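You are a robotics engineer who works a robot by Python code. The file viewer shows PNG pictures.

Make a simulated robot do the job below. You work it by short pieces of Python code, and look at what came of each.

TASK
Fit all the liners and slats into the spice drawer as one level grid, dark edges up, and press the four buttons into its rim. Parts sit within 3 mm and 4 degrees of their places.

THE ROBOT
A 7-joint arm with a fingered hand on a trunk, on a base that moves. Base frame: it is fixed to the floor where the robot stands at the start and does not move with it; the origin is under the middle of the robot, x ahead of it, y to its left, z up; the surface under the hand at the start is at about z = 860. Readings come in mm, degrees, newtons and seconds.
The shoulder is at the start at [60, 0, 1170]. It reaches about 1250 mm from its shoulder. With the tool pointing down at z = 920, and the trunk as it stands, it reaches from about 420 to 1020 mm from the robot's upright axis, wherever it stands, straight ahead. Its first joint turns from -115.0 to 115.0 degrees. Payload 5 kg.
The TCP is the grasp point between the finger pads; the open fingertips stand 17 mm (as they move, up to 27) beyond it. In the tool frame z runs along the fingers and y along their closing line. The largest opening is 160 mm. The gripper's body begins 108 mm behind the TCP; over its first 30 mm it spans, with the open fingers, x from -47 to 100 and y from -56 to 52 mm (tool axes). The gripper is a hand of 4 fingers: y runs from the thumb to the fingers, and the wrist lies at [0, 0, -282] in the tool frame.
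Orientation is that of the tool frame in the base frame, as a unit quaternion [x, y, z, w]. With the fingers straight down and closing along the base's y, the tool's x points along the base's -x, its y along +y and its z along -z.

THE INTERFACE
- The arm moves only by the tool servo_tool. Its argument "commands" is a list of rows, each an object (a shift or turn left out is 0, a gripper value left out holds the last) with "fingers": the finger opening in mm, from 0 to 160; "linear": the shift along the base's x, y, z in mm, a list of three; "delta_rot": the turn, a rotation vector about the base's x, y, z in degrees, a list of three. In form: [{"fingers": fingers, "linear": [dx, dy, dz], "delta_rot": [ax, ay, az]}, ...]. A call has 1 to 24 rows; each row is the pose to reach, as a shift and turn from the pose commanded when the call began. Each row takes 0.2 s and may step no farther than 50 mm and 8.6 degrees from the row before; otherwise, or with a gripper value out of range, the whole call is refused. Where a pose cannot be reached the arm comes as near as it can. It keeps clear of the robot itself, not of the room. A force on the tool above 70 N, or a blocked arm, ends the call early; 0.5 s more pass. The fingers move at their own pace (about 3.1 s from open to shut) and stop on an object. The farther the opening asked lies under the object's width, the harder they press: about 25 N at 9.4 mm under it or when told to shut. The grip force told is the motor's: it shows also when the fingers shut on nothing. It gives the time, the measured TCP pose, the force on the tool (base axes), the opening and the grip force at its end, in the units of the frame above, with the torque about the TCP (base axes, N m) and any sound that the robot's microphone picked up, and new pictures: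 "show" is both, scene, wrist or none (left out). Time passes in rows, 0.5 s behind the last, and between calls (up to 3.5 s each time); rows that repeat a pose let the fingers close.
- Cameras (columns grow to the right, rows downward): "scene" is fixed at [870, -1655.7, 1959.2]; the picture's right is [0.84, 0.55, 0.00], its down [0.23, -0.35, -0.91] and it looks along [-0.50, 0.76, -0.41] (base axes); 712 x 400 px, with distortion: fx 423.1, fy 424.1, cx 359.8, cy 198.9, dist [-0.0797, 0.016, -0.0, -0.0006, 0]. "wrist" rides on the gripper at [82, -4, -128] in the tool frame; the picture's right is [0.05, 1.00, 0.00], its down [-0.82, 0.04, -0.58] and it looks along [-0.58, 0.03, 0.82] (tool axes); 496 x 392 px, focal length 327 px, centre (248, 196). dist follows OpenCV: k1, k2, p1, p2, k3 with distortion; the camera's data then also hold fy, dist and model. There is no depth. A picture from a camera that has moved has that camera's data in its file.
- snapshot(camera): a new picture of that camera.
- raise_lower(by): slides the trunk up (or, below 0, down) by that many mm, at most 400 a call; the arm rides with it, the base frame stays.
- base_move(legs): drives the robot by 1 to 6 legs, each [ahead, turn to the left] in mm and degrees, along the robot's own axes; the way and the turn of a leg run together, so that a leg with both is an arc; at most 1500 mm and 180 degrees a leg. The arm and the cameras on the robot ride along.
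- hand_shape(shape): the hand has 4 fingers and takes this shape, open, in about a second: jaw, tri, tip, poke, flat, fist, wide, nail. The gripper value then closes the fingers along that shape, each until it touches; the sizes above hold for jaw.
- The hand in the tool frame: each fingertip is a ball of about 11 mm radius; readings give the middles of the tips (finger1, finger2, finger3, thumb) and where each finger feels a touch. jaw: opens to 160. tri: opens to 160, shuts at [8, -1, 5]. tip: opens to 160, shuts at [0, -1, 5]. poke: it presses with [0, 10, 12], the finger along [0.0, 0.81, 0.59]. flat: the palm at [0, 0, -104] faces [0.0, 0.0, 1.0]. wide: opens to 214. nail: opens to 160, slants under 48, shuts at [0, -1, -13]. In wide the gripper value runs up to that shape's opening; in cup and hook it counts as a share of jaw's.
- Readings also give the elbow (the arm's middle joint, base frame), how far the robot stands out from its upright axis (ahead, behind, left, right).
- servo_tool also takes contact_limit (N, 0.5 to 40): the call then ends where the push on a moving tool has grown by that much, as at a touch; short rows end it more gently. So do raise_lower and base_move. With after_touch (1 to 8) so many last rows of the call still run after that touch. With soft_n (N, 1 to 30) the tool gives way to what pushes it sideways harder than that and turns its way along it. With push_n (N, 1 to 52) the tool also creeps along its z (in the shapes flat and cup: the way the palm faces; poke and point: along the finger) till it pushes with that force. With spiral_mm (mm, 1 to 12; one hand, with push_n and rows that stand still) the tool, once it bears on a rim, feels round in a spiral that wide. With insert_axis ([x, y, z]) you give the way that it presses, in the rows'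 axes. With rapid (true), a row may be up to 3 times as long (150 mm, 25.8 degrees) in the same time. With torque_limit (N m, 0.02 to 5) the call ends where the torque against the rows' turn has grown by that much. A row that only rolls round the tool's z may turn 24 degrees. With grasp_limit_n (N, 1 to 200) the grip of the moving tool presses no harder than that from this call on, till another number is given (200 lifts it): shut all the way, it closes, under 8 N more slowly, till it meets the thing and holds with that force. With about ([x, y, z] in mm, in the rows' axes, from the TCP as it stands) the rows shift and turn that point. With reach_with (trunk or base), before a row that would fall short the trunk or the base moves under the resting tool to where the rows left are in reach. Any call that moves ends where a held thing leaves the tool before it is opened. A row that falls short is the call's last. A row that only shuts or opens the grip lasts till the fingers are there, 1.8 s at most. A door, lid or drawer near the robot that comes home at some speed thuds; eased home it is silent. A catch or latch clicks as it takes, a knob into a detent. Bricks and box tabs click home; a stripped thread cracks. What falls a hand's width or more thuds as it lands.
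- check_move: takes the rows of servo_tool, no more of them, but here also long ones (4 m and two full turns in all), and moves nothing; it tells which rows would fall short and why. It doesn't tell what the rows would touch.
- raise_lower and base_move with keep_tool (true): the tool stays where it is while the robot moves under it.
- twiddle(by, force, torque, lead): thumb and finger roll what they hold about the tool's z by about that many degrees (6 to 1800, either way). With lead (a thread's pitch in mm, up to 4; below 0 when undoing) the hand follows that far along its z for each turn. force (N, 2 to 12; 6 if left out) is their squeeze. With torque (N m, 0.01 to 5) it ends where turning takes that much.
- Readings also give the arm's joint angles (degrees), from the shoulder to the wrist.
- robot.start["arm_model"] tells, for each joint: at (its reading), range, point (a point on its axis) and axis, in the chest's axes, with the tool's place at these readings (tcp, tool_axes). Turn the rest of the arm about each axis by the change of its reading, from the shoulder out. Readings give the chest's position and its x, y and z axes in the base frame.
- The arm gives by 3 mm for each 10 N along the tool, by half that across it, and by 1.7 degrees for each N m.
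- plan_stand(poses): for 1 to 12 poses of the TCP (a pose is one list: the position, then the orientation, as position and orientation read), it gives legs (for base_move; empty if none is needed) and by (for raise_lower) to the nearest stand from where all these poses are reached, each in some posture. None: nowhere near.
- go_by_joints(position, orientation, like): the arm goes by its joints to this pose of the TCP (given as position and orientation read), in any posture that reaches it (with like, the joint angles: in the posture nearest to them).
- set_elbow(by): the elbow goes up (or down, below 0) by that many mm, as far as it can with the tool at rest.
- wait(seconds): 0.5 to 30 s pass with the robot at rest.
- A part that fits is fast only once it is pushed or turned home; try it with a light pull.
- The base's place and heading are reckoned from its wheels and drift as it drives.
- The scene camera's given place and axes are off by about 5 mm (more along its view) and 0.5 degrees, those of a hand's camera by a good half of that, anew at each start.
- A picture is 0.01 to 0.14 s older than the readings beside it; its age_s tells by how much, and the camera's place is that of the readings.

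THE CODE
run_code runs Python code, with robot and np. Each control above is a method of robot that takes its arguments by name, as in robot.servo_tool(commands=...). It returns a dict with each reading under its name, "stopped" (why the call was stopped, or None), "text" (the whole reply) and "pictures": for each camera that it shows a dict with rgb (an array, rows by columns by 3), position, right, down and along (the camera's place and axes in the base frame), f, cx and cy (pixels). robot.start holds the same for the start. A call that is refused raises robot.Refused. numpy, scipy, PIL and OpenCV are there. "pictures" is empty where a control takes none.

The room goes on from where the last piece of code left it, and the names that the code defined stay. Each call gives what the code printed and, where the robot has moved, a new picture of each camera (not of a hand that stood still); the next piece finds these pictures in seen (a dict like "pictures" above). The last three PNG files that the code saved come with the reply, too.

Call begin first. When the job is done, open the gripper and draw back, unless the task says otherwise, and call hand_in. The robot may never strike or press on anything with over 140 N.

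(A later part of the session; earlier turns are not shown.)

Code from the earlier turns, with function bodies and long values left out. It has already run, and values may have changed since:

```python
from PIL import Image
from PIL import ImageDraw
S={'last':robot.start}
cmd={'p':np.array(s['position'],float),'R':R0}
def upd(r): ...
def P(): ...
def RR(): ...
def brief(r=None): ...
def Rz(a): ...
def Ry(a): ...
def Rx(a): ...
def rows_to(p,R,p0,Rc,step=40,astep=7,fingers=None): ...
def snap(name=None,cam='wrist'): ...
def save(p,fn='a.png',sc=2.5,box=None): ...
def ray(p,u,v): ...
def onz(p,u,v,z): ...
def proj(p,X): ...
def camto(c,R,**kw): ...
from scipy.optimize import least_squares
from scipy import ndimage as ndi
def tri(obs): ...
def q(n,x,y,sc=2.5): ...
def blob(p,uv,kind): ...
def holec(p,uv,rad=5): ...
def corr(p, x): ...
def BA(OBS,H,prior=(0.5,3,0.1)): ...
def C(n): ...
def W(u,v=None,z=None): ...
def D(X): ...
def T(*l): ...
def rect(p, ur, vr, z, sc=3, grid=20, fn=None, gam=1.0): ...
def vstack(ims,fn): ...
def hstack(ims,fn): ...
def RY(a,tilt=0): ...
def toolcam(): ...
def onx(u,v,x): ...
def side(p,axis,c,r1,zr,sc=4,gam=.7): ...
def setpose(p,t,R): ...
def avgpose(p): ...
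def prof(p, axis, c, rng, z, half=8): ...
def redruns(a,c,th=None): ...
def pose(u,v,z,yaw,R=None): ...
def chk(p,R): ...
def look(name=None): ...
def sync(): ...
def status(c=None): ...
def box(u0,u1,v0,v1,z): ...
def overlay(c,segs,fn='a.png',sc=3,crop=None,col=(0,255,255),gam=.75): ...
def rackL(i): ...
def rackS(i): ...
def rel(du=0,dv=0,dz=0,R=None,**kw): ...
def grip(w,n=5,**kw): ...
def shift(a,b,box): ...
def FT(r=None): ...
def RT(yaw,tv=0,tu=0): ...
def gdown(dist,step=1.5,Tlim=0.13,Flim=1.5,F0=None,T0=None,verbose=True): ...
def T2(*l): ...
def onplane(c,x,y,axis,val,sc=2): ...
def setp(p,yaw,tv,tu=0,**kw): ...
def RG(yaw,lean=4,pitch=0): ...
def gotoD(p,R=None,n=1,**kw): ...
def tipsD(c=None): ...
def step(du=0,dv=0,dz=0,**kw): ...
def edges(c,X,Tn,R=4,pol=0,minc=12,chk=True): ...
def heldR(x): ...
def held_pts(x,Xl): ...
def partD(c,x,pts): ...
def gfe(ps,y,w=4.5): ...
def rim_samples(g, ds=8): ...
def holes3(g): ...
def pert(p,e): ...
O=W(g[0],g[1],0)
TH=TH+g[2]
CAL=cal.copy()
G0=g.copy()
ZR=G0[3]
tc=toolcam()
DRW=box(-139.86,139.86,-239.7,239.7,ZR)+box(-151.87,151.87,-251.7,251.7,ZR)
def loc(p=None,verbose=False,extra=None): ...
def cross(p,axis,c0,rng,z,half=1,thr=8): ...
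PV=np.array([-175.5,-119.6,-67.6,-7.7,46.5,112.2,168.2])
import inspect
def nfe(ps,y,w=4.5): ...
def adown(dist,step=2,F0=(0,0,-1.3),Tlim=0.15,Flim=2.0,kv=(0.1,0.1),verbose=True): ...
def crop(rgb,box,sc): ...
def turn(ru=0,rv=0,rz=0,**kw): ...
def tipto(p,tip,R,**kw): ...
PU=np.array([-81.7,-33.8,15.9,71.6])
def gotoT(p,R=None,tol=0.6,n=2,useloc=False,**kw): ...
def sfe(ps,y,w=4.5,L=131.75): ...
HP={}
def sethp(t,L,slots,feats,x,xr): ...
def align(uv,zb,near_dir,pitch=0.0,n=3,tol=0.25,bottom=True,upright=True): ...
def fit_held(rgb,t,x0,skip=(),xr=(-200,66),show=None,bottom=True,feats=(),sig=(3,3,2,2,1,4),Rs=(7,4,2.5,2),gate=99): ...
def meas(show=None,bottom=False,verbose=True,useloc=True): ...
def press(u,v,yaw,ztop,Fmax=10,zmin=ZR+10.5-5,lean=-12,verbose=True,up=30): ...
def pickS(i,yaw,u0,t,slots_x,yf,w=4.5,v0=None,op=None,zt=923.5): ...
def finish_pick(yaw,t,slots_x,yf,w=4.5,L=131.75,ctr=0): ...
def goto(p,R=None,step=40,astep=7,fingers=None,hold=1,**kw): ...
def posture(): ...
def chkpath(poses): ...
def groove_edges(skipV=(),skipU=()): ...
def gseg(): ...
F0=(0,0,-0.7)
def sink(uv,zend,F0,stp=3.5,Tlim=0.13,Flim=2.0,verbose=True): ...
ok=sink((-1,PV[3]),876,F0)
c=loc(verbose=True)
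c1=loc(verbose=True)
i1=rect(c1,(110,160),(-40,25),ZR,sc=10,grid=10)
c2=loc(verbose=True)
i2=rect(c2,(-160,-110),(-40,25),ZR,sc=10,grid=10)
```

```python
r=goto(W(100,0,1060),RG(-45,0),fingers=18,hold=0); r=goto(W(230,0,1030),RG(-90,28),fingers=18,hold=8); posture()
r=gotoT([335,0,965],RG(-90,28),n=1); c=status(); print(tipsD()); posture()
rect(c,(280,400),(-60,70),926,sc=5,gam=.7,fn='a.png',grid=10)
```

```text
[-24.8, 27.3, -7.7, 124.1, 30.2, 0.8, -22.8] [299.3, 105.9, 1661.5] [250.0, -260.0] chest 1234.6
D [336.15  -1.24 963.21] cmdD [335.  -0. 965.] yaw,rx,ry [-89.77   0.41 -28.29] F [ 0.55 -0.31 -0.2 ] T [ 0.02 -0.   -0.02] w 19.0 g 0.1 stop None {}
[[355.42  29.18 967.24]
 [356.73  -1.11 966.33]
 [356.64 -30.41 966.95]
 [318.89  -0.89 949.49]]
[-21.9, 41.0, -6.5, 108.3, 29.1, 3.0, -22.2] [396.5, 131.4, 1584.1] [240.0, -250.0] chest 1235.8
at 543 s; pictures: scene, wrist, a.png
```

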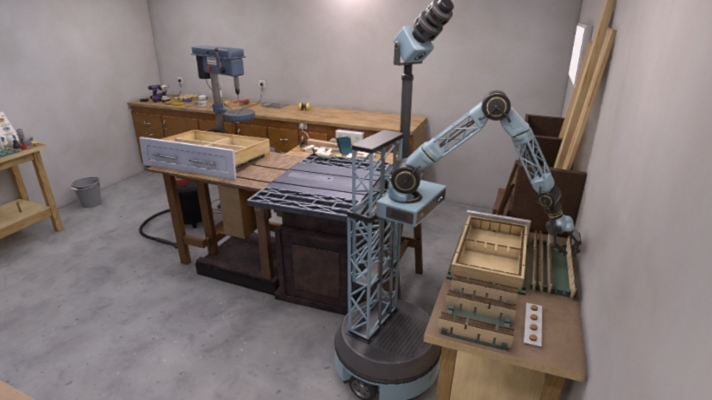

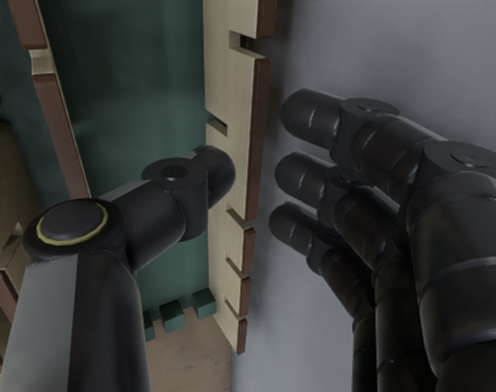

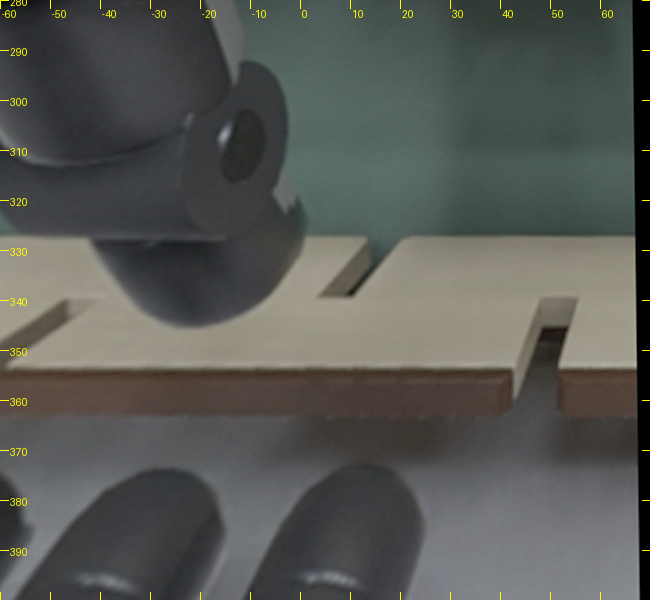

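```python
step(6,1,-18,step=4,contact_limit=4); step(7,0,-12,step=2,contact_limit=4); c=look(); print(tipsD(),S['last'].get('touch'))
step(-2,0,-4,step=1.5,contact_limit=5); step(-3,0,-3,step=1.5,contact_limit=5); c=look(); print(tipsD(),S['last'].get('touch')); posture()
overlay(c,rackL(5),sc=2)
```

```text
-> [339.1  -0.1 946.4] F [ 0.29 -0.05 -0.14] T [ 0.   -0.03 -0.02] w 19.0 
-> [348.56   0.26 933.9 ] F [-0.08  0.16 -0.28] T [-0.02 -0.02  0.01] w 19.0 
[[367.58  30.88 937.85]
 [368.9    0.59 936.93]
 [368.83 -28.71 937.55]
 [331.06   0.78 920.1 ]] None
-> [345.89   1.71 930.3 ] F [0.58 0.16 2.37] T [ 0.01 -0.04 -0.02] w 19.3 
-> [343.06   0.84 927.8 ] F [ 0.86 -0.17  1.55] T [0.04 0.   0.01] w 18.6 
[[363.88  31.15 930.5 ]
 [363.39   0.75 931.46]
 [363.51 -28.65 931.28]
 [325.28   1.46 913.44]] [None, [1.0, 9.9, 6.3], None, None]
[-20.1, 44.8, -4.0, 106.8, 28.7, 0.3, -22.3] [421.2, 131.4, 1559.1] [330.0, -340.0] chest 1235.7
at 549 s; pictures: scene, wrist, a.png
```

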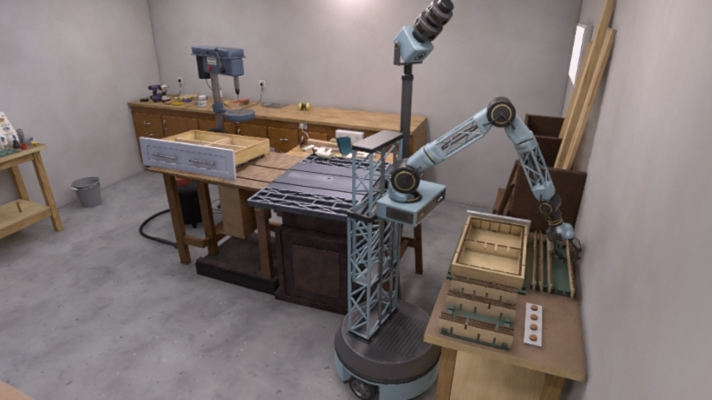

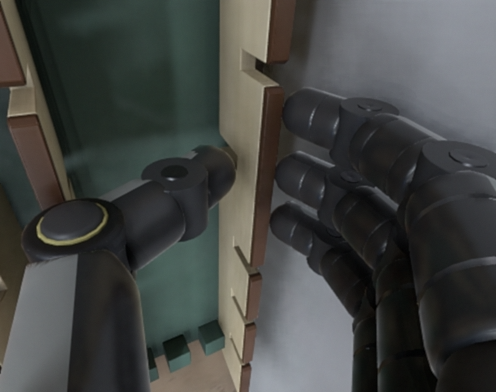

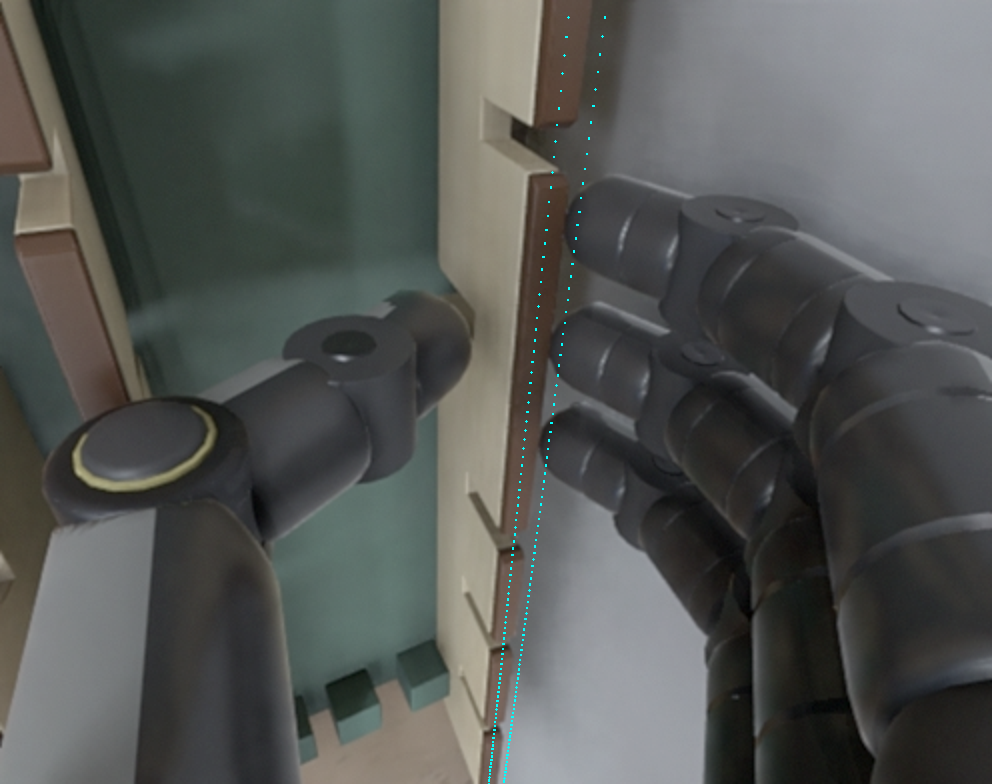

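```python
c=look(); cmd['p']=c['t_'].copy()
def ft(w): return np.array([0,10.4+w/2,6.0])
r=tipto([365,0.5,926],ft(19),RG(-90,26),step=1.5,astep=1,contact_limit=5,hold=2); print(FT(),r.get('touch'))
r=tipto([365,0.5,921],ft(15),RG(-90,21),step=1.5,astep=1.5,contact_limit=5,fingers=15,hold=2); print(FT(),r.get('touch'))
c=look(); print(tipsD()); cmd['p']=c['t_'].copy()
r=tipto([364.8,0.5,920],ft(9),RG(-90,20),step=1,astep=1,contact_limit=6,fingers=9,hold=2); print(FT(),r.get('touch'))
c=status(); print(tipsD()); overlay(c,rackL(5),sc=2); posture()
```

```text
(array([0.02, 0.14, 0.08]), array([-0.02,  0.  ,  0.  ])) None
(array([ 0.28, -0.26,  0.48]), array([ 0.01, -0.02, -0.02])) [[29.9, 65.4, -44.2], [0.0, 64.6, -44.6], None, None]
[[365.48  28.7  923.53]
 [364.73  -0.61 923.02]
 [365.28 -31.1  921.4 ]
 [328.99  -1.86 911.17]]
(array([-0.57, -0.29, -0.3 ]), array([ 0.03, -0.14, -0.05])) [[29.8, 5.6, 4.2], [0.3, 5.3, 3.6], [-30.3, 62.3, -44.3], None]
D [348.21  -0.23 920.65] cmdD [348.3   -0.51 920.8 ] yaw,rx,ry [-90.01   0.61 -21.84] F [-0.57 -0.29 -0.3 ] T [ 0.03 -0.14 -0.05] w 9.7 g 0.0 stop stopped in row 5: the force on the tool changed by as much as was asked; the commanded pose now lies on the row's line, as far along as the tool got {'touch': [[29.8, 5.6, 4.2], [0.3, 5.3, 3.6], [-30.3, 62.3, -44.3], None]}
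[[364.49  30.54 920.09]
 [364.7   -0.36 919.29]
 [364.81 -30.16 920.07]
 [332.98  -0.58 910.02]]
[-25.6, 46.9, -12.1, 101.4, 32.3, 12.3, -22.8] [419.5, 161.3, 1543.2] [230.0, -240.0] chest 1234.2
at 554 s; pictures: scene, wrist, a.png
```

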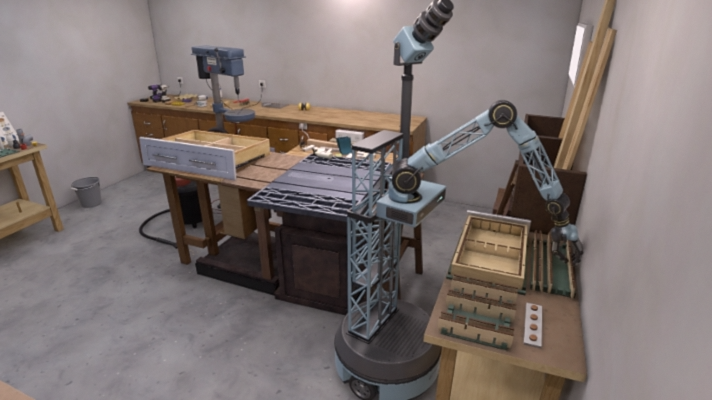

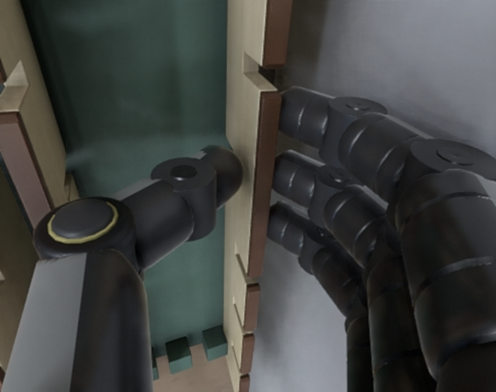

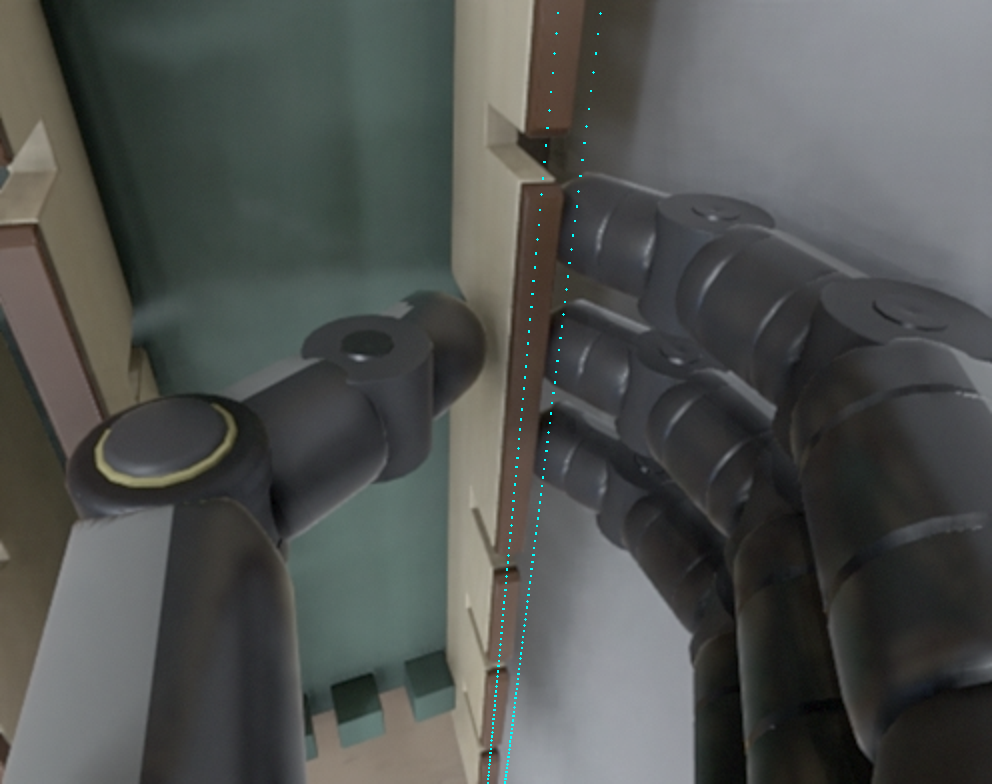

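```python
cmd['R']=RR()
r=grip(0,4); c=status(); print(tipsD(),r.get('touch'))
step(-0.7,0,10,step=2.5); step(-1.5,0,18,step=4); c=status(); print(S['last'].get('touch'))
r=rel(-25,0,6,step=6,hold=3); c=status(); print(S['last'].get('touch'))
top5=PV[[0,1,2,4,5,6]]
fe=[(p_+5,-1,0) for p_ in top5 if -170<p_<55]
for r0 in(17,10,5):
    x,info=fit_held(c['rgb'],8,[1,2.5,-3,0,0,r0],skip=PV,feats=fe,sig=(2,3,2,2,.5,5),Rs=(7,4,2),gate=6); print(x,info)
overlay(c,[],sc=2)
```

```text
D [348.88  -0.7  919.78] cmdD [348.3   -0.51 920.8 ] yaw,rx,ry [-90.     0.53 -21.53] F [ 1.63 -0.53  0.  ] T [ 0.02 -0.07 -0.07] w 5.2 g 24.6 stop None {'mean force': [0.28, -0.49, 0.05], 'touch': [[29.8, 4.7, 3.8], [0.9, 5.2, 3.6], [-29.7, 4.6, 2.8], [-0.2, -4.0, 5.9]]}
[[363.52  28.95 919.19]
 [363.36  -0.14 918.51]
 [362.71 -30.75 918.81]
 [338.35  -0.77 911.86]] [[29.8, 4.7, 3.8], [0.9, 5.2, 3.6], [-29.7, 4.6, 2.8], [-0.2, -4.0, 5.9]]
-> [348.16   2.37 929.6 ] F [ 2.8   3.02 -3.2 ] T [-0.15  0.07  0.01] w 5.2 
-> [347.38  -0.53 947.1 ] F [ 0.14 -0.13 -1.33] T [ 0.03 -0.03  0.05] w 5.3 
D [346.67  -0.56 946.95] cmdD [346.1   -0.51 948.8 ] yaw,rx,ry [-89.84   0.54 -21.44] F [-0.53 -0.61 -1.7 ] T [ 0.03 -0.03  0.05] w 5.3 g 25.2 stop None {'mean force': [0.16, -0.1, -1.33], 'touch': [[29.6, 5.1, 4.0], [0.1, 4.1, 4.7], [-29.6, 4.8, 4.1], [-0.6, -3.5, 4.4]]}
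[[29.6, 5.1, 4.0], [0.1, 4.1, 4.7], [-29.6, 4.8, 4.1], [-0.6, -3.5, 4.4]]
D [320.58   0.82 955.07] cmdD [321.1   -0.51 954.8 ] yaw,rx,ry [-89.83   0.54 -21.46] F [-0.69 -0.37 -1.7 ] T [ 0.   -0.03  0.01] w 5.3 g 24.5 stop None {'mean force': [-0.11, 0.02, -1.41], 'touch': [[29.7, 5.4, 3.7], [0.0, 5.0, 4.8], [-30.3, 4.9, 3.4], [0.1, -3.2, 4.7]]}
[[29.7, 5.4, 3.7], [0.0, 5.0, 4.8], [-30.3, 4.9, 3.4], [0.1, -3.2, 4.7]]
[ 1.21  2.83 -2.35 -0.58 -0.23 12.14] [(15, 17), (80, 81), (55, 55), None, None, 0.0]
[ 2.11  2.65 -6.68 -0.47 -0.73 11.79] [(6, 15), (78, 78), (55, 55), None, -0.1, 0.1]
[ 1.29  2.61 -2.57 -0.69 -0.01  5.21] [(19, 20), (79, 81), (12, 18), None, None, 0.0]
at 560 s; pictures: scene, wrist, a.png
```

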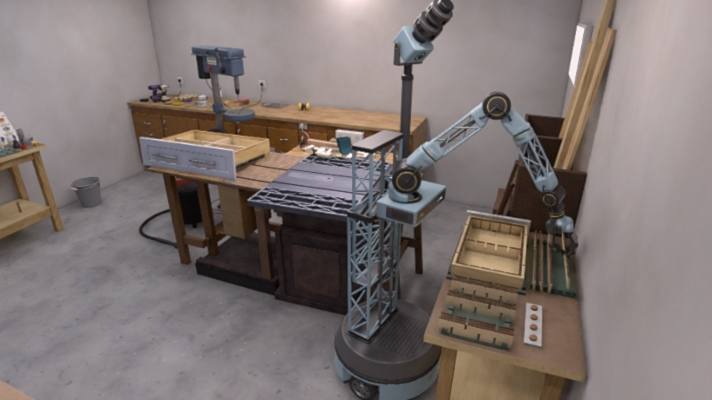

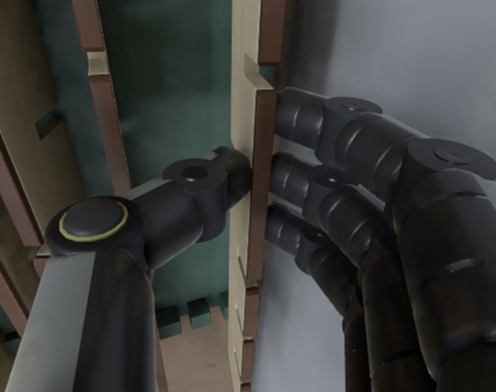

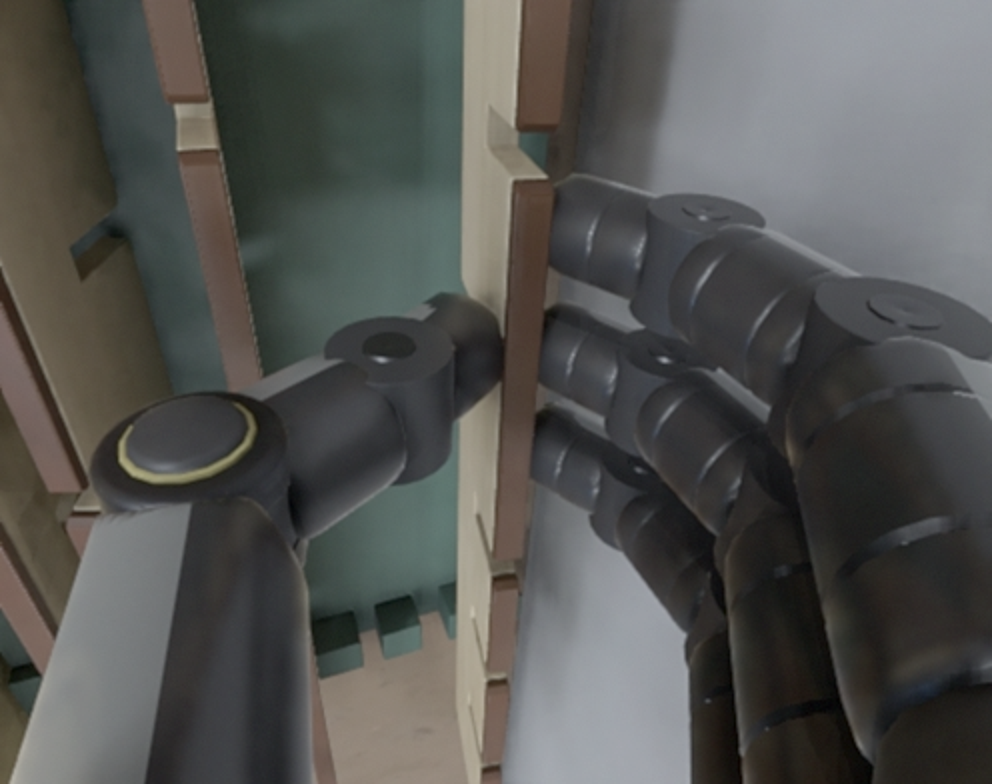

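```python
x=np.array([2.1,2.65,-6.7,-0.47,-0.7,11.8])
r=rel(-10,0,25,R=RG(-90,11),step=6,astep=2); r=rel(0,0,28,step=8); c=look()
x,info=fit_held(c['rgb'],8,x,skip=PV,feats=fe,sig=(1,2,1,2,.5,5),Rs=(7,4,2),gate=6); print(x,info)
r=goto(W(150,-1,1005),step=15,hold=2); c=look()
x,info=fit_held(c['rgb'],8,x,skip=PV,feats=fe,sig=(1,2,1,2,.5,5),Rs=(7,4,2),gate=6); print(x,info)
r=goto(W(16,-1,1003),step=15,hold=2); c=look(); posture()
x,info=fit_held(c['rgb'],8,x,skip=PV,feats=fe,sig=(1,2,1,2,.5,5),Rs=(7,4,2),gate=6,show='a.png'); print(x,info)
HP.clear(); HP.update(t=8,L=231.75,slots=list(PV),feats=fe,x=x.copy(),x0=x.copy(),xr=(-200,66))
EXTRA=groove_edges(skipV=(3,),skipU=(2,)); B=meas(bottom=True)
```

```text
[ 0.76  2.56 -7.43 -0.39 -1.06 11.31] [(39, 51), (75, 75), (57, 57), 0.0, -2.0, -0.0]
[ 0.62  2.47 -8.47 -0.33 -1.48 10.49] [(25, 48), (71, 73), (42, 49), 0.0, -1.8, 0.0]
[-39.9, 19.0, -21.0, 141.5, 26.2, 11.5, -16.0] [225.0, 118.3, 1695.1] [230.0, -250.0] chest 1235.9
[ 0.96  2.37 -8.38 -0.09 -1.67 10.15] [(34, 53), (71, 73), (54, 56), 0.1, -2.0, 0.0]
x [ 0.96  2.37 -8.33 -0.09 -1.68 10.15] [(34, 51), (71, 72), (54, 56), 0.0, None, 0.0] 
 far [  17.76 -231.97  958.87] mid [ 17.21  -0.33 951.8 ] near [ 16.66 231.31 944.72] top [  16.94    1.5  1011.77]
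at 568 s; pictures: scene, wrist, a.png
```

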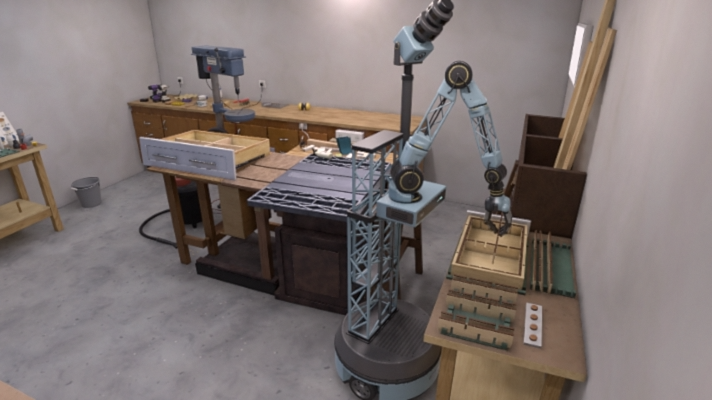

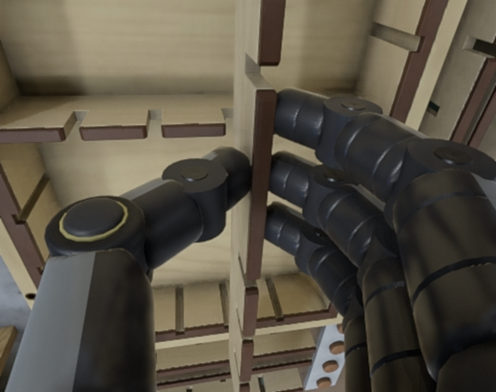

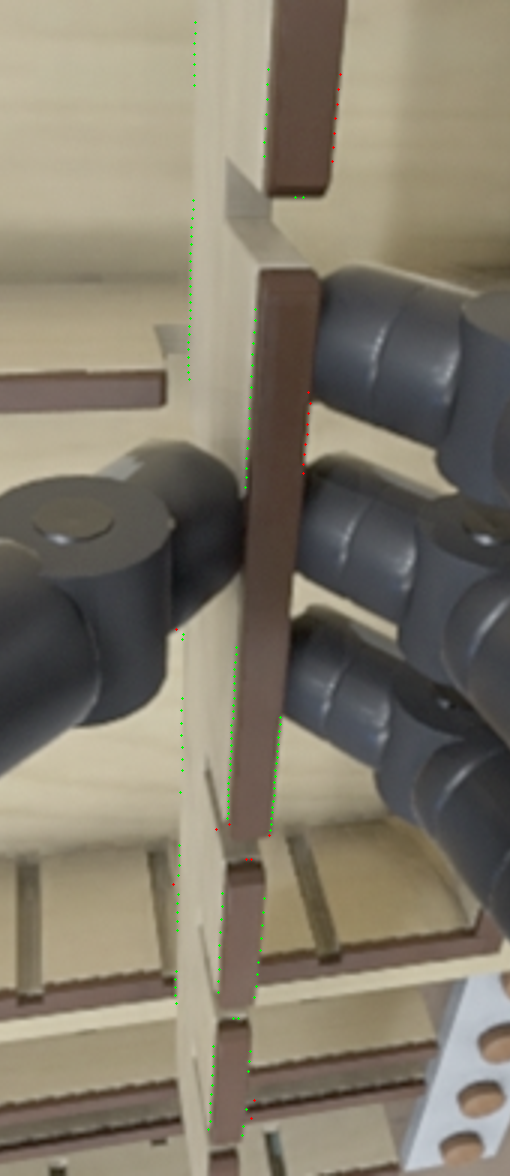

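```python
src=inspect.getsource(fit_held) if False else None
def fit_held(rgb,t,x0,skip=(),xr=(-200,66),show=None,bottom=True,feats=(),sig=(3,3,2,2,1,4),Rs=(7,4,2.5,2),gate=99):
    c=dict(tc); c['rgb']=rgb; x=np.array(x0,float); x0=x.copy(); sig=np.array(sig,float)
    if not bottom: sig[5]=0.01
    if not len(feats): sig[[0,2,4]]=0.05
    xs=np.concatenate([np.arange(xr[0],-60,4.),np.arange(-60,xr[1],1.5)])
    ok=np.ones(len(xs),bool)
    for s_ in skip: ok&=np.abs(xs-s_)>8
    xs=xs[ok]; one=np.ones(len(xs))
    G=[(np.stack([xs,one*t/2,0*one],1),[0,1,0],[1,0,0],0,1),(np.stack([xs,-one*t/2,2.5*one],1),[0,-1,0],[1,0,0],1,1),(np.stack([xs,-one*t/2,60*one],1),[0,-1,0],[1,0,0],0,1)]
    for f in feats:
        f=tuple(f)+((0,0) if len(f)==3 else ())
        G.append((np.array([[f[0],f[2]-.5,f[3]],[f[0],f[2]+.5,f[3]]]),[f[1],0,0],[0,1,0],f[4],2.5))
    for it,R in enumerate(Rs):
        L=[];M=[];Nn=[];Wt=[];gi=[]
        for i,(Xl,o,tn,pol,w) in enumerate(G):
            if i==2 and (it==0 or not bottom): continue
            if i>2 and it==0: continue
            Rr=heldR(x); m,n,st=edges(c,held_pts(x,Xl),(Rr.apply(o),Rr.apply(tn)),R=(Rs[0] if (i>=2 and it==1) else R),pol=pol,minc=6,chk=i<3)
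            if i==2:
                tl=proj(c,held_pts(x,Xl*[1,1,0])); A=np.polyfit(tl[:,1],tl[:,0],1); st[np.polyval(A,m[:,1])-m[:,0]<2.5]=0
            if i>2: st[np.abs(((proj(c,held_pts(x0,Xl))-m)*n).sum(1))>gate]=0
            k=st>0; L.append(Xl[k]);M.append(m[k]);Nn.append(n[k]);gi+= [i]*k.sum();Wt+=[w]*k.sum()
        L,M,Nn=map(np.concatenate,(L,M,Nn)); gi=np.array(gi);Wt=np.array(Wt)
        s2=sig.copy()
        if it==0: s2[[0,2,4,5]]=0.02
        sc_=np.where(gi>2,1.5 if it==1 else 0.6,0.5)
        def raw(z): return ((proj(c,held_pts(z,L))-M)*Nn).sum(1)
        def res(z):
            r1=raw(z)/sc_; return np.concatenate([np.sign(r1)*np.sqrt(np.log1p(r1**2))*0.7*sc_*Wt,(z-x0)/s2])
        x=least_squares(res,x).x
    rr=raw(x)
    info=[(int((np.abs(rr[gi==i])<0.7).sum()),int((gi==i).sum())) for i in range(3)]+[round(float(rr[gi==i].mean()),1) if (gi==i).any() else None for i in range(3,len(G))]
    if show:
        sc=3; im=Image.fromarray((255*(rgb/255.)**.75).astype(np.uint8)).resize((496*sc,392*sc),Image.BICUBIC); d=ImageDraw.Draw(im)
        for m,r_ in zip((M+.5)*sc-.5,rr): d.ellipse([m[0]-1,m[1]-1,m[0]+1,m[1]+1],fill=(0,255,0) if abs(r_)<.7 else (255,0,0))
        im.crop((170*sc,0,340*sc,392*sc)).save(show)
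    return x,info
def slotfe(top,L=None):
    fe=[(-L,-1,0,0,0)] if L and L<200 else []
    for p_ in top:
        if -180<p_<58:
            fe.append((p_+4.5,-1,0,3,1) if p_>35 else (p_+5.5,-1,0,0,1)); fe.append((p_-4.5,1,0,3,1))
    return fe
fe=slotfe(top5); c=look()
for z0,p0 in[(-6.5,0),(-5,-0.5)]:
    x,info=fit_held(c['rgb'],8,[1,2.4,z0,-0.1,p0,10.1],skip=PV,feats=fe,sig=(2,2,2,2,1,3),Rs=(6,3,2),gate=8,show='a.png'); print(x,info)
HP.update(feats=fe,x=x.copy(),x0=x.copy()); B=meas(bottom=True)
```

```text
[-0.42  2.63 -3.12  0.06 -2.51 10.56] [(47, 50), (75, 75), (53, 54), -0.4, 0.0, -1.8, -0.6, None, -0.6, -0.6, -0.3]
[-0.63  2.67 -2.53  0.1  -2.67 10.61] [(47, 50), (75, 75), (53, 54), -0.4, -0.0, -2.0, -0.4, None, -0.3, -0.5, -0.3]
x [-0.66  2.67 -2.42  0.11 -2.7  10.62] [(49, 51), (75, 75), (52, 53), -0.4, 0.0, None, -0.4, None, -0.2, -0.5, -0.2] 
 far [  17.9  -234.5   957.28] mid [ 18.07  -3.02 946.08] near [ 18.23 228.46 934.89] top [  18.29   -0.12 1006.01]
at 568 s; pictures: a.png
```

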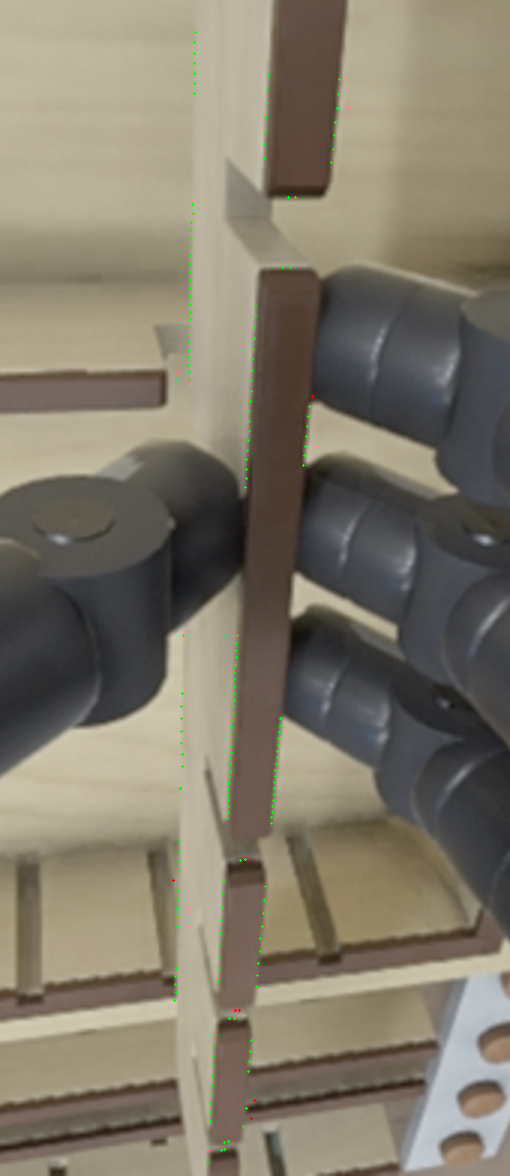

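```python
r=rel(0,0,6)
B=align((PU[2],0.5),940,(0,1),pitch=0.0,bottom=True,n=2,tol=.3)
x,info=fit_held(HP['c']['rgb'],8,HP['x'],skip=PV,feats=fe,sig=(2,2,2,2,1,3),Rs=(4,3,2),gate=8); print(x,info); HP['x0']=x
B=align((PU[2],0.5),936.5,(0,1),pitch=0.0,bottom=True,n=2,tol=.3); B=meas(bottom=True,show='a.png'); c=loc(verbose=True); posture()
overlay(c,DRW+gseg(),'b.png',sc=4,crop=(130,190,370,392))
```

```text
err far [ 2.54 -3.21 23.68] near [ 2.45 -3.71  2.1 ] roll 10.59 lean [0.3 2.8]
 err far [-1.01 -1.47 -0.5 ] near [-0.05 -1.47 -1.1 ] roll 10.59 lean [-0.1  0.1]
 err far [-1.09  0.87  0.71] near [-0.66  0.87 -0.43] roll 10.58 lean [-0.2  0.1]
[-0.9   2.69 -1.86  0.16 -2.89 10.63] [(50, 51), (75, 75), (56, 56), -0.3, -0.2, -2.1, -0.4, -1.6, -0.1, -0.3, -0.3]
 err far [-1.16  0.48  4.32] near [-0.41  0.47  1.73] roll 10.63 lean [-0.1  0.3]
 err far [ 1.24 -0.76  0.14] near [ 1.52 -0.77 -2.67] roll 10.62 lean [-0.1  0.4]
 err far [ 1.6   1.04 -1.63] near [1.89 1.03 1.26] roll 10.62 lean [-0.4 -0.4]
x [-0.91  2.69 -1.81  0.16 -2.88 10.62] [(50, 53), (75, 75), (56, 56), -0.4, -0.1, None, -0.3, -1.4, -0.1, -0.3, -0.3] 
 far [  17.51 -230.21  934.87] mid [ 17.66   1.54 936.31] near [ 17.8  233.28 937.75] top [ 17.26   1.16 996.31]
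loc [ 0.97 -0.29 -0.48] [0.  0.  0.1] 189 1
[-29.1, 19.2, -11.2, 142.5, 36.5, 9.0, -27.7] [241.8, 92.7, 1691.3] [240.0, -250.0] chest 1235.6
at 572 s; pictures: scene, wrist, a.png, b.png
```

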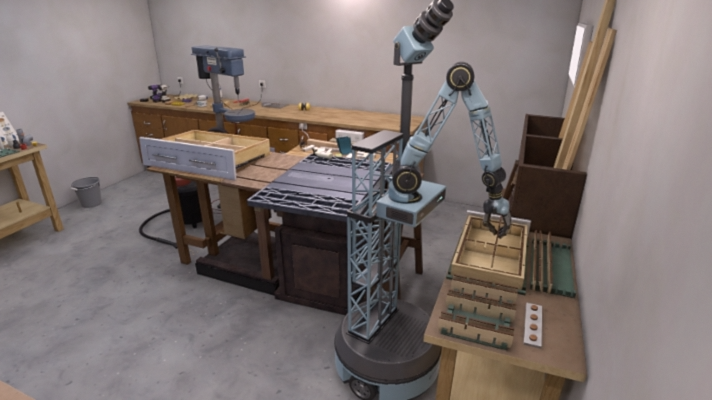

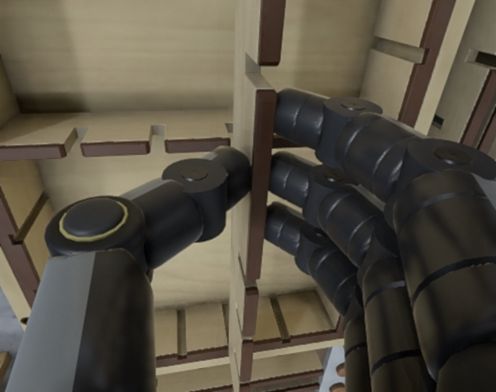

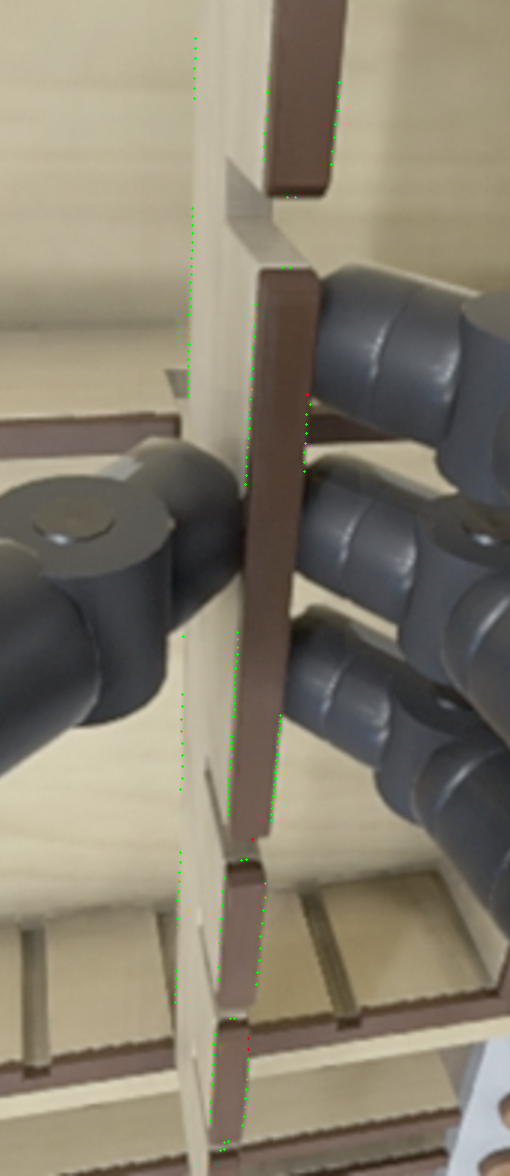

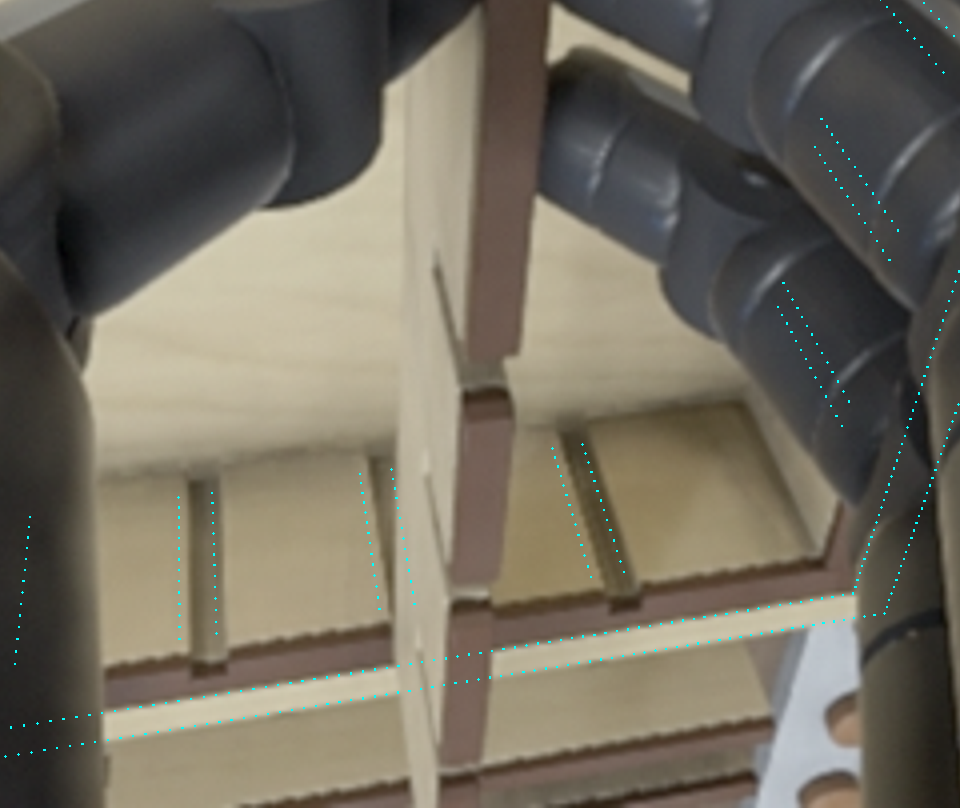

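```python
def slatseg(axis,c0,slots,L,z=ZR):
    e=[-L]+[x for p_ in slots for x in(p_-5.5,p_+5.5)]+[L]; out=[]
    for a,b in zip(e[::2],e[1::2]): out+=box(a,b,c0-4,c0+4,z) if axis=='u' else box(c0-4,c0+4,a,b,z)
    return out
overlay(c,DRW+gseg()+slatseg('u',PV[3],PU,131.75),'b.png',sc=3)
c0=look(); print(D(c0['t_']),D(c['t_']),D(P()))
```

```text
[ 13.98   2.48 994.55] [ 14.95   2.19 994.07] [ 14.14   2.46 995.3 ]
at 572 s; pictures: b.png
```

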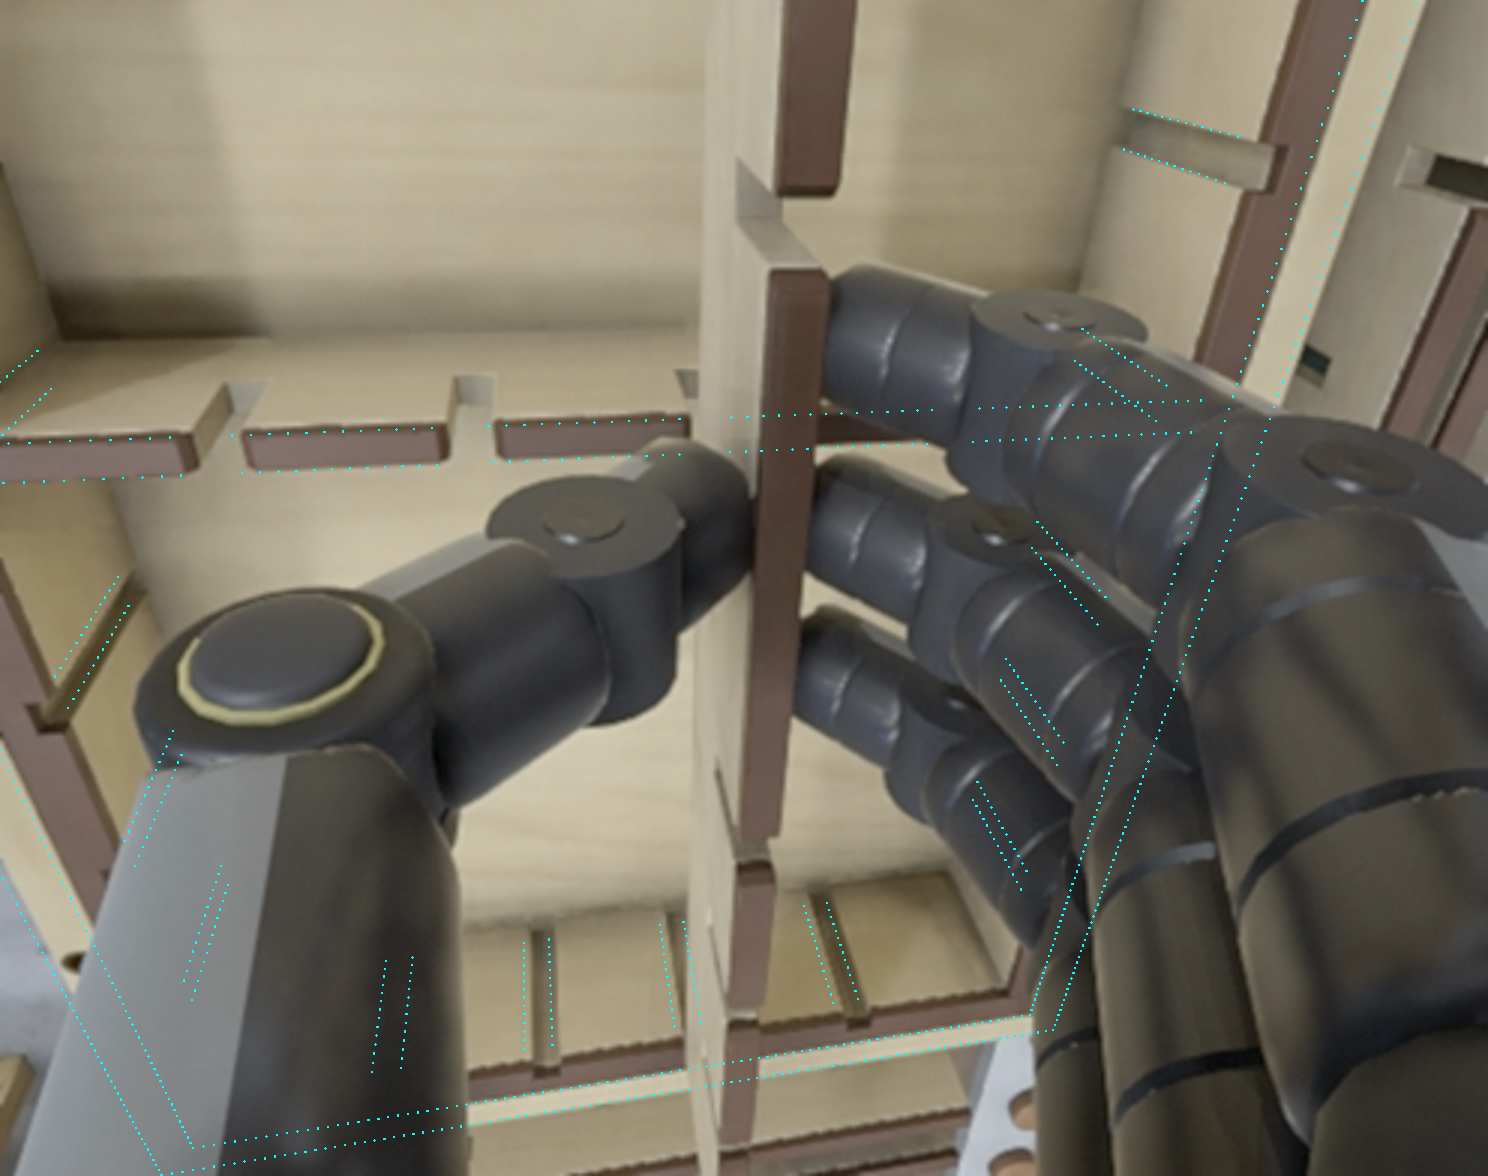

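```python
OFF={'S2':0.0,'S6':0.0}
def groove_edges(skipV=(),skipU=()):
    out=[]; zs=np.arange(882,926,6.); o=np.ones(len(zs))
    for s_ in(-1,1):
        for i,v in enumerate(PV):
            if i in skipV: continue
            for e in(-1,1): out.append((np.stack([s_*127.85*o,(v+e*4.5)*o,zs],1),[0,-e,0],[0,0,1]))
        for i,u in enumerate(PU+OFF['S2' if s_<0 else 'S6']):
            if i in skipU: continue
            for e in(-1,1): out.append((np.stack([(u+e*4.5)*o,s_*227.3*o,zs],1),[-e,0,0],[0,0,1]))
    return out
def loc(p=None,verbose=False,extra=None):
    if p is None: p=avgpose(snap())
    e=np.zeros(6)
    smp=[a+(0,) for a in rim_samples(G0,5)]+[(Rz(TH).apply(a[0])+O,Rz(TH).apply(a[1]),Rz(TH).apply(a[2]),a[3] if len(a)>3 else -1) for a in (EXTRA if extra is None else extra)]
    for R in(3,2):
        c=corr(pert(p,e),CAL); Xs=[];ms=[];ns=[];hs=[]
        for X,o,t,pol in smp:
            m,nn,st=edges(c,X,(o,t),R=R,minc=7,pol=pol); k=st>0; Xs.append(X[k]);ms.append(m[k]);ns.append(nn[k])
        Xs,ms,ns=map(np.concatenate,(Xs,ms,ns))
        for Xh in holes3(G0):
            if (Xh-c['position'])@c['along']<30: continue
            uv=proj(c,Xh); h=holec(c,uv,3)
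            if not(h and np.linalg.norm(h[0]-uv)<R and min(h[1])>4.5): continue
            ring=proj(c,Xh+np.array([[5.6*np.cos(a),5.6*np.sin(a),0] for a in np.arange(0,6.28,.5)])+0)+(h[0]-uv)
            lum=ndi.map_coordinates(c['rgb'].astype(float).mean(2),[ring[:,1],ring[:,0]],order=1)
            if lum.min()>0.6*np.median(lum) and np.median(lum)>90: hs.append((Xh,h[0]))
        def res(z):
            c=corr(pert(p,z),CAL); r1=((proj(c,Xs)-ms)*ns).sum(1)/0.5 if len(Xs) else np.zeros(0); r1=np.sign(r1)*np.sqrt(np.log1p(r1**2))*0.35
            return np.concatenate([r1]+[(proj(c,X)-uv)/0.5 for X,uv in hs]+[z/[.55,.55,.55,.05,.05,.06]])
        e=least_squares(res,e).x
    if verbose: print('loc',Rz(-TH).apply(e[:3]),e[3:],len(Xs),len(hs))
    c=corr(pert(p,e),CAL); S['c']=c; return c
def gro_off(c,s_,idx):
    out=[]
    for i in idx:
        for z in(895,915):
            a=np.arange(PU[i]-9,PU[i]+9,.1); X=Rz(TH).apply(np.stack([a,np.full(a.size,s_*227.3),np.full(a.size,z)],1))+O; pr=0
            for dz in np.arange(-8,9,2):
                uv=proj(c,X+[0,0,dz]); pr=pr+ndi.map_coordinates(c['rgb'].astype(float).mean(2),[uv[:,1],uv[:,0]],order=3)
            gq=ndi.gaussian_filter1d(pr,5,order=1); out.append((round(a[gq.argmin()]-PU[i]+4.5,1),round(a[gq.argmax()]-PU[i]-4.5,1)))
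    return [tuple(map(float,o)) for o in out]
EXTRA=groove_edges(skipV=(3,),skipU=(0,1,2,3)); c=loc(verbose=True); print(gro_off(c,-1,(1,3)))
print(cross(c,'u',PV[3],(-100,20),ZR,half=2,thr=15))
B=meas(bottom=True)
```

```text
loc [ 0.36 -0.26 -0.7 ] [-0.02  0.01  0.11] 151 1
[(1.7, 1.7), (1.6, 1.4), (2.0, 2.0), (2.0, 1.9)]
[-87.  -83.8 -81.2 -75.5 -73.9 -39.3 -36.8 -28.1 -26.3  10.4  12.2]
x [-0.91  2.7  -1.82  0.16 -2.88 10.62] [(49, 52), (75, 75), (56, 56), -0.3, -0.1, None, -0.3, -1.4, -0.1, -0.3, -0.3] 
 far [  16.89 -230.2   934.75] mid [ 17.01   1.55 936.09] near [ 17.14 233.29 937.43] top [ 16.63   1.2  996.09]
at 572 s; pictures: none, as the robot has not moved
```

```python
turn(0,0,0.17,hold=2); 
def rep():
    B=meas(bottom=True,verbose=False); c=HP['c']; g_=np.median(gro_off(c,-1,(1,3))); print('far',B[0],'mid',B[1],'near',B[2],'groove off',g_,'x',HP['x']); return B,g_
B,g_=rep()
F0=(0,0,-1.35)
for k in range(8):
    e=PU[2]+g_-B[0][0]
    ok=adown(1.3,step=1.3,F0=F0,Tlim=0.1,Flim=1.0); B,g_=rep()
    if not ok: break
```

```text
far [  18.7  -229.47  935.31] mid [ 16.73   2.26 936.67] near [ 14.76 234.   938.02] groove off 1.45 x [-0.91  2.69 -1.83  0.16 -2.88 10.61]
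 z 993.0 dF [0.33 0.43 0.02] T [-0.01 -0.02  0.  ] w 5.3 
far [  18.16 -230.9   934.18] mid [ 16.4    0.84 935.65] near [ 14.64 232.58 937.11] groove off 1.15 x [-0.9   2.69 -1.79  0.16 -2.89 10.61]
 z 992.5 dF [ 0.21 -0.12  0.11] T [ 0.01 -0.02 -0.04] w 5.3 
far [  18.47 -230.42  933.41] mid [ 16.74   1.32 934.8 ] near [ 15.02 233.06 936.18] groove off 1.15 x [-0.9   2.7  -1.79  0.16 -2.88 10.61]
 z 990.6 dF [-0.01 -0.67 -0.36] T [ 0.01 -0.01 -0.01] w 5.3 
far [  18.69 -229.77  932.08] mid [ 16.8    1.97 933.44] near [ 14.9 233.7 934.8] groove off 1.2000000000000002 x [-0.91  2.69 -1.83  0.16 -2.88 10.59]
 z 989.0 dF [ 0.16 -0.2  -0.02] T [-0.01  0.   -0.01] w 5.3 
far [  18.24 -230.35  930.37] mid [ 16.49   1.39 931.77] near [ 14.74 233.13 933.16] groove off 1.05 x [-0.91  2.69 -1.82  0.16 -2.88 10.59]
 z 988.9 dF [ 0.35  0.39 -0.23] T [0.02 0.03 0.01] w 5.3 
far [  18.41 -230.48  929.26] mid [ 16.51   1.26 930.77] near [ 14.61 233.   932.28] groove off 1.1 x [-0.91  2.69 -1.83  0.15 -2.88 10.59]
 z 987.1 dF [-0.07 -0.31 -0.37] T [-0.02 -0.01  0.03] w 5.3 
far [  17.89 -230.49  928.32] mid [ 16.08   1.24 929.7 ] near [ 14.26 232.98 931.07] groove off 1.05 x [-0.91  2.69 -1.83  0.16 -2.89 10.61]
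 z 986.2 dF [ 0.54  0.11 -0.02] T [-0.05 -0.02  0.04] w 5.3 
far [  18.69 -230.04  926.73] mid [ 16.99   1.7  928.09] near [ 15.29 233.44 929.45] groove off 1.0 x [-0.91  2.69 -1.83  0.16 -2.88 10.59]
 z 984.5 dF [0.18 0.23 0.11] T [-0.01 -0.02  0.  ] w 5.3 
far [  18.71 -229.91  925.9 ] mid [ 16.85   1.82 927.21] near [ 14.99 233.56 928.52] groove off 1.2000000000000002 x [-0.91  2.7  -1.79  0.15 -2.88 10.57]
at 579 s; pictures: scene, wrist
```

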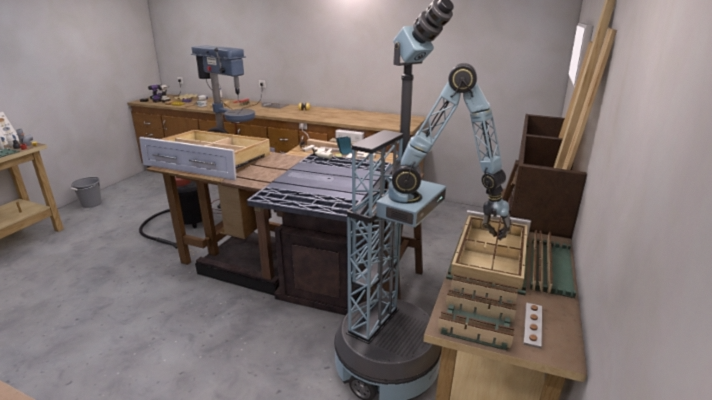

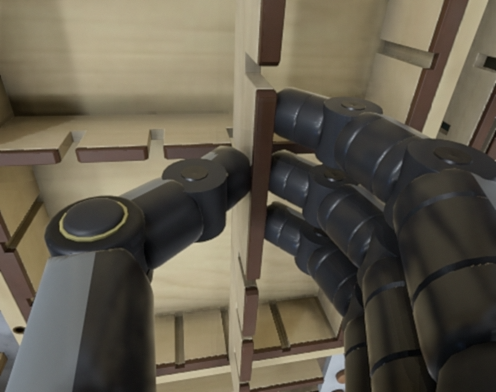

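```python
turn(0,0,-0.15,hold=2); B,g_=rep()
for k in range(7):
    ok=adown(1.5,step=1.5,F0=F0,Tlim=0.1,Flim=1.0); B,g_=rep()
    if not ok: break
overlay(HP['c'],DRW,'b.png',sc=4,crop=(130,190,370,392))
```

```text
far [  16.41 -230.36  927.35] mid [ 16.01   1.39 927.09] near [ 15.61 233.14 926.83] groove off 1.15 x [-0.77  2.6  -2.02  0.52 -3.29 10.55]
 z 983.2 dF [-0.07  0.6   0.12] T [0.01 0.02 0.01] w 4.6 
far [  16.6  -230.77  926.3 ] mid [ 16.42   0.98 926.14] near [ 16.25 232.73 925.98] groove off 0.9 x [-0.77  2.62 -2.    0.54 -3.3  10.78]
 z 982.5 dF [0.34 2.15 0.55] T [-0.05 -0.02  0.  ] w 4.6 
far [  17.23 -230.39  924.57] mid [ 16.41   1.36 924.6 ] near [ 15.58 233.11 924.63] groove off 1.0 x [-0.59  2.57 -1.87  0.42 -3.17 10.23]
 z 980.1 dF [0.13 1.93 0.69] T [-0.06 -0.01  0.03] w 4.7 
far [  17.67 -229.91  922.33] mid [ 16.65   1.84 922.82] near [ 15.63 233.59 923.32] groove off 0.95 x [-0.53  2.58 -1.74  0.34 -2.98 10.36]
 z 978.6 dF [0.59 3.47 2.78] T [-0.14 -0.01  0.01] w 5.0 
far [  17.95 -229.68  920.82] mid [ 16.64   2.06 921.18] near [ 15.32 233.81 921.54] groove off 0.95 x [-0.56  2.31 -1.77  0.27 -2.99 10.21]
at 582 s; pictures: scene, wrist, b.png
```

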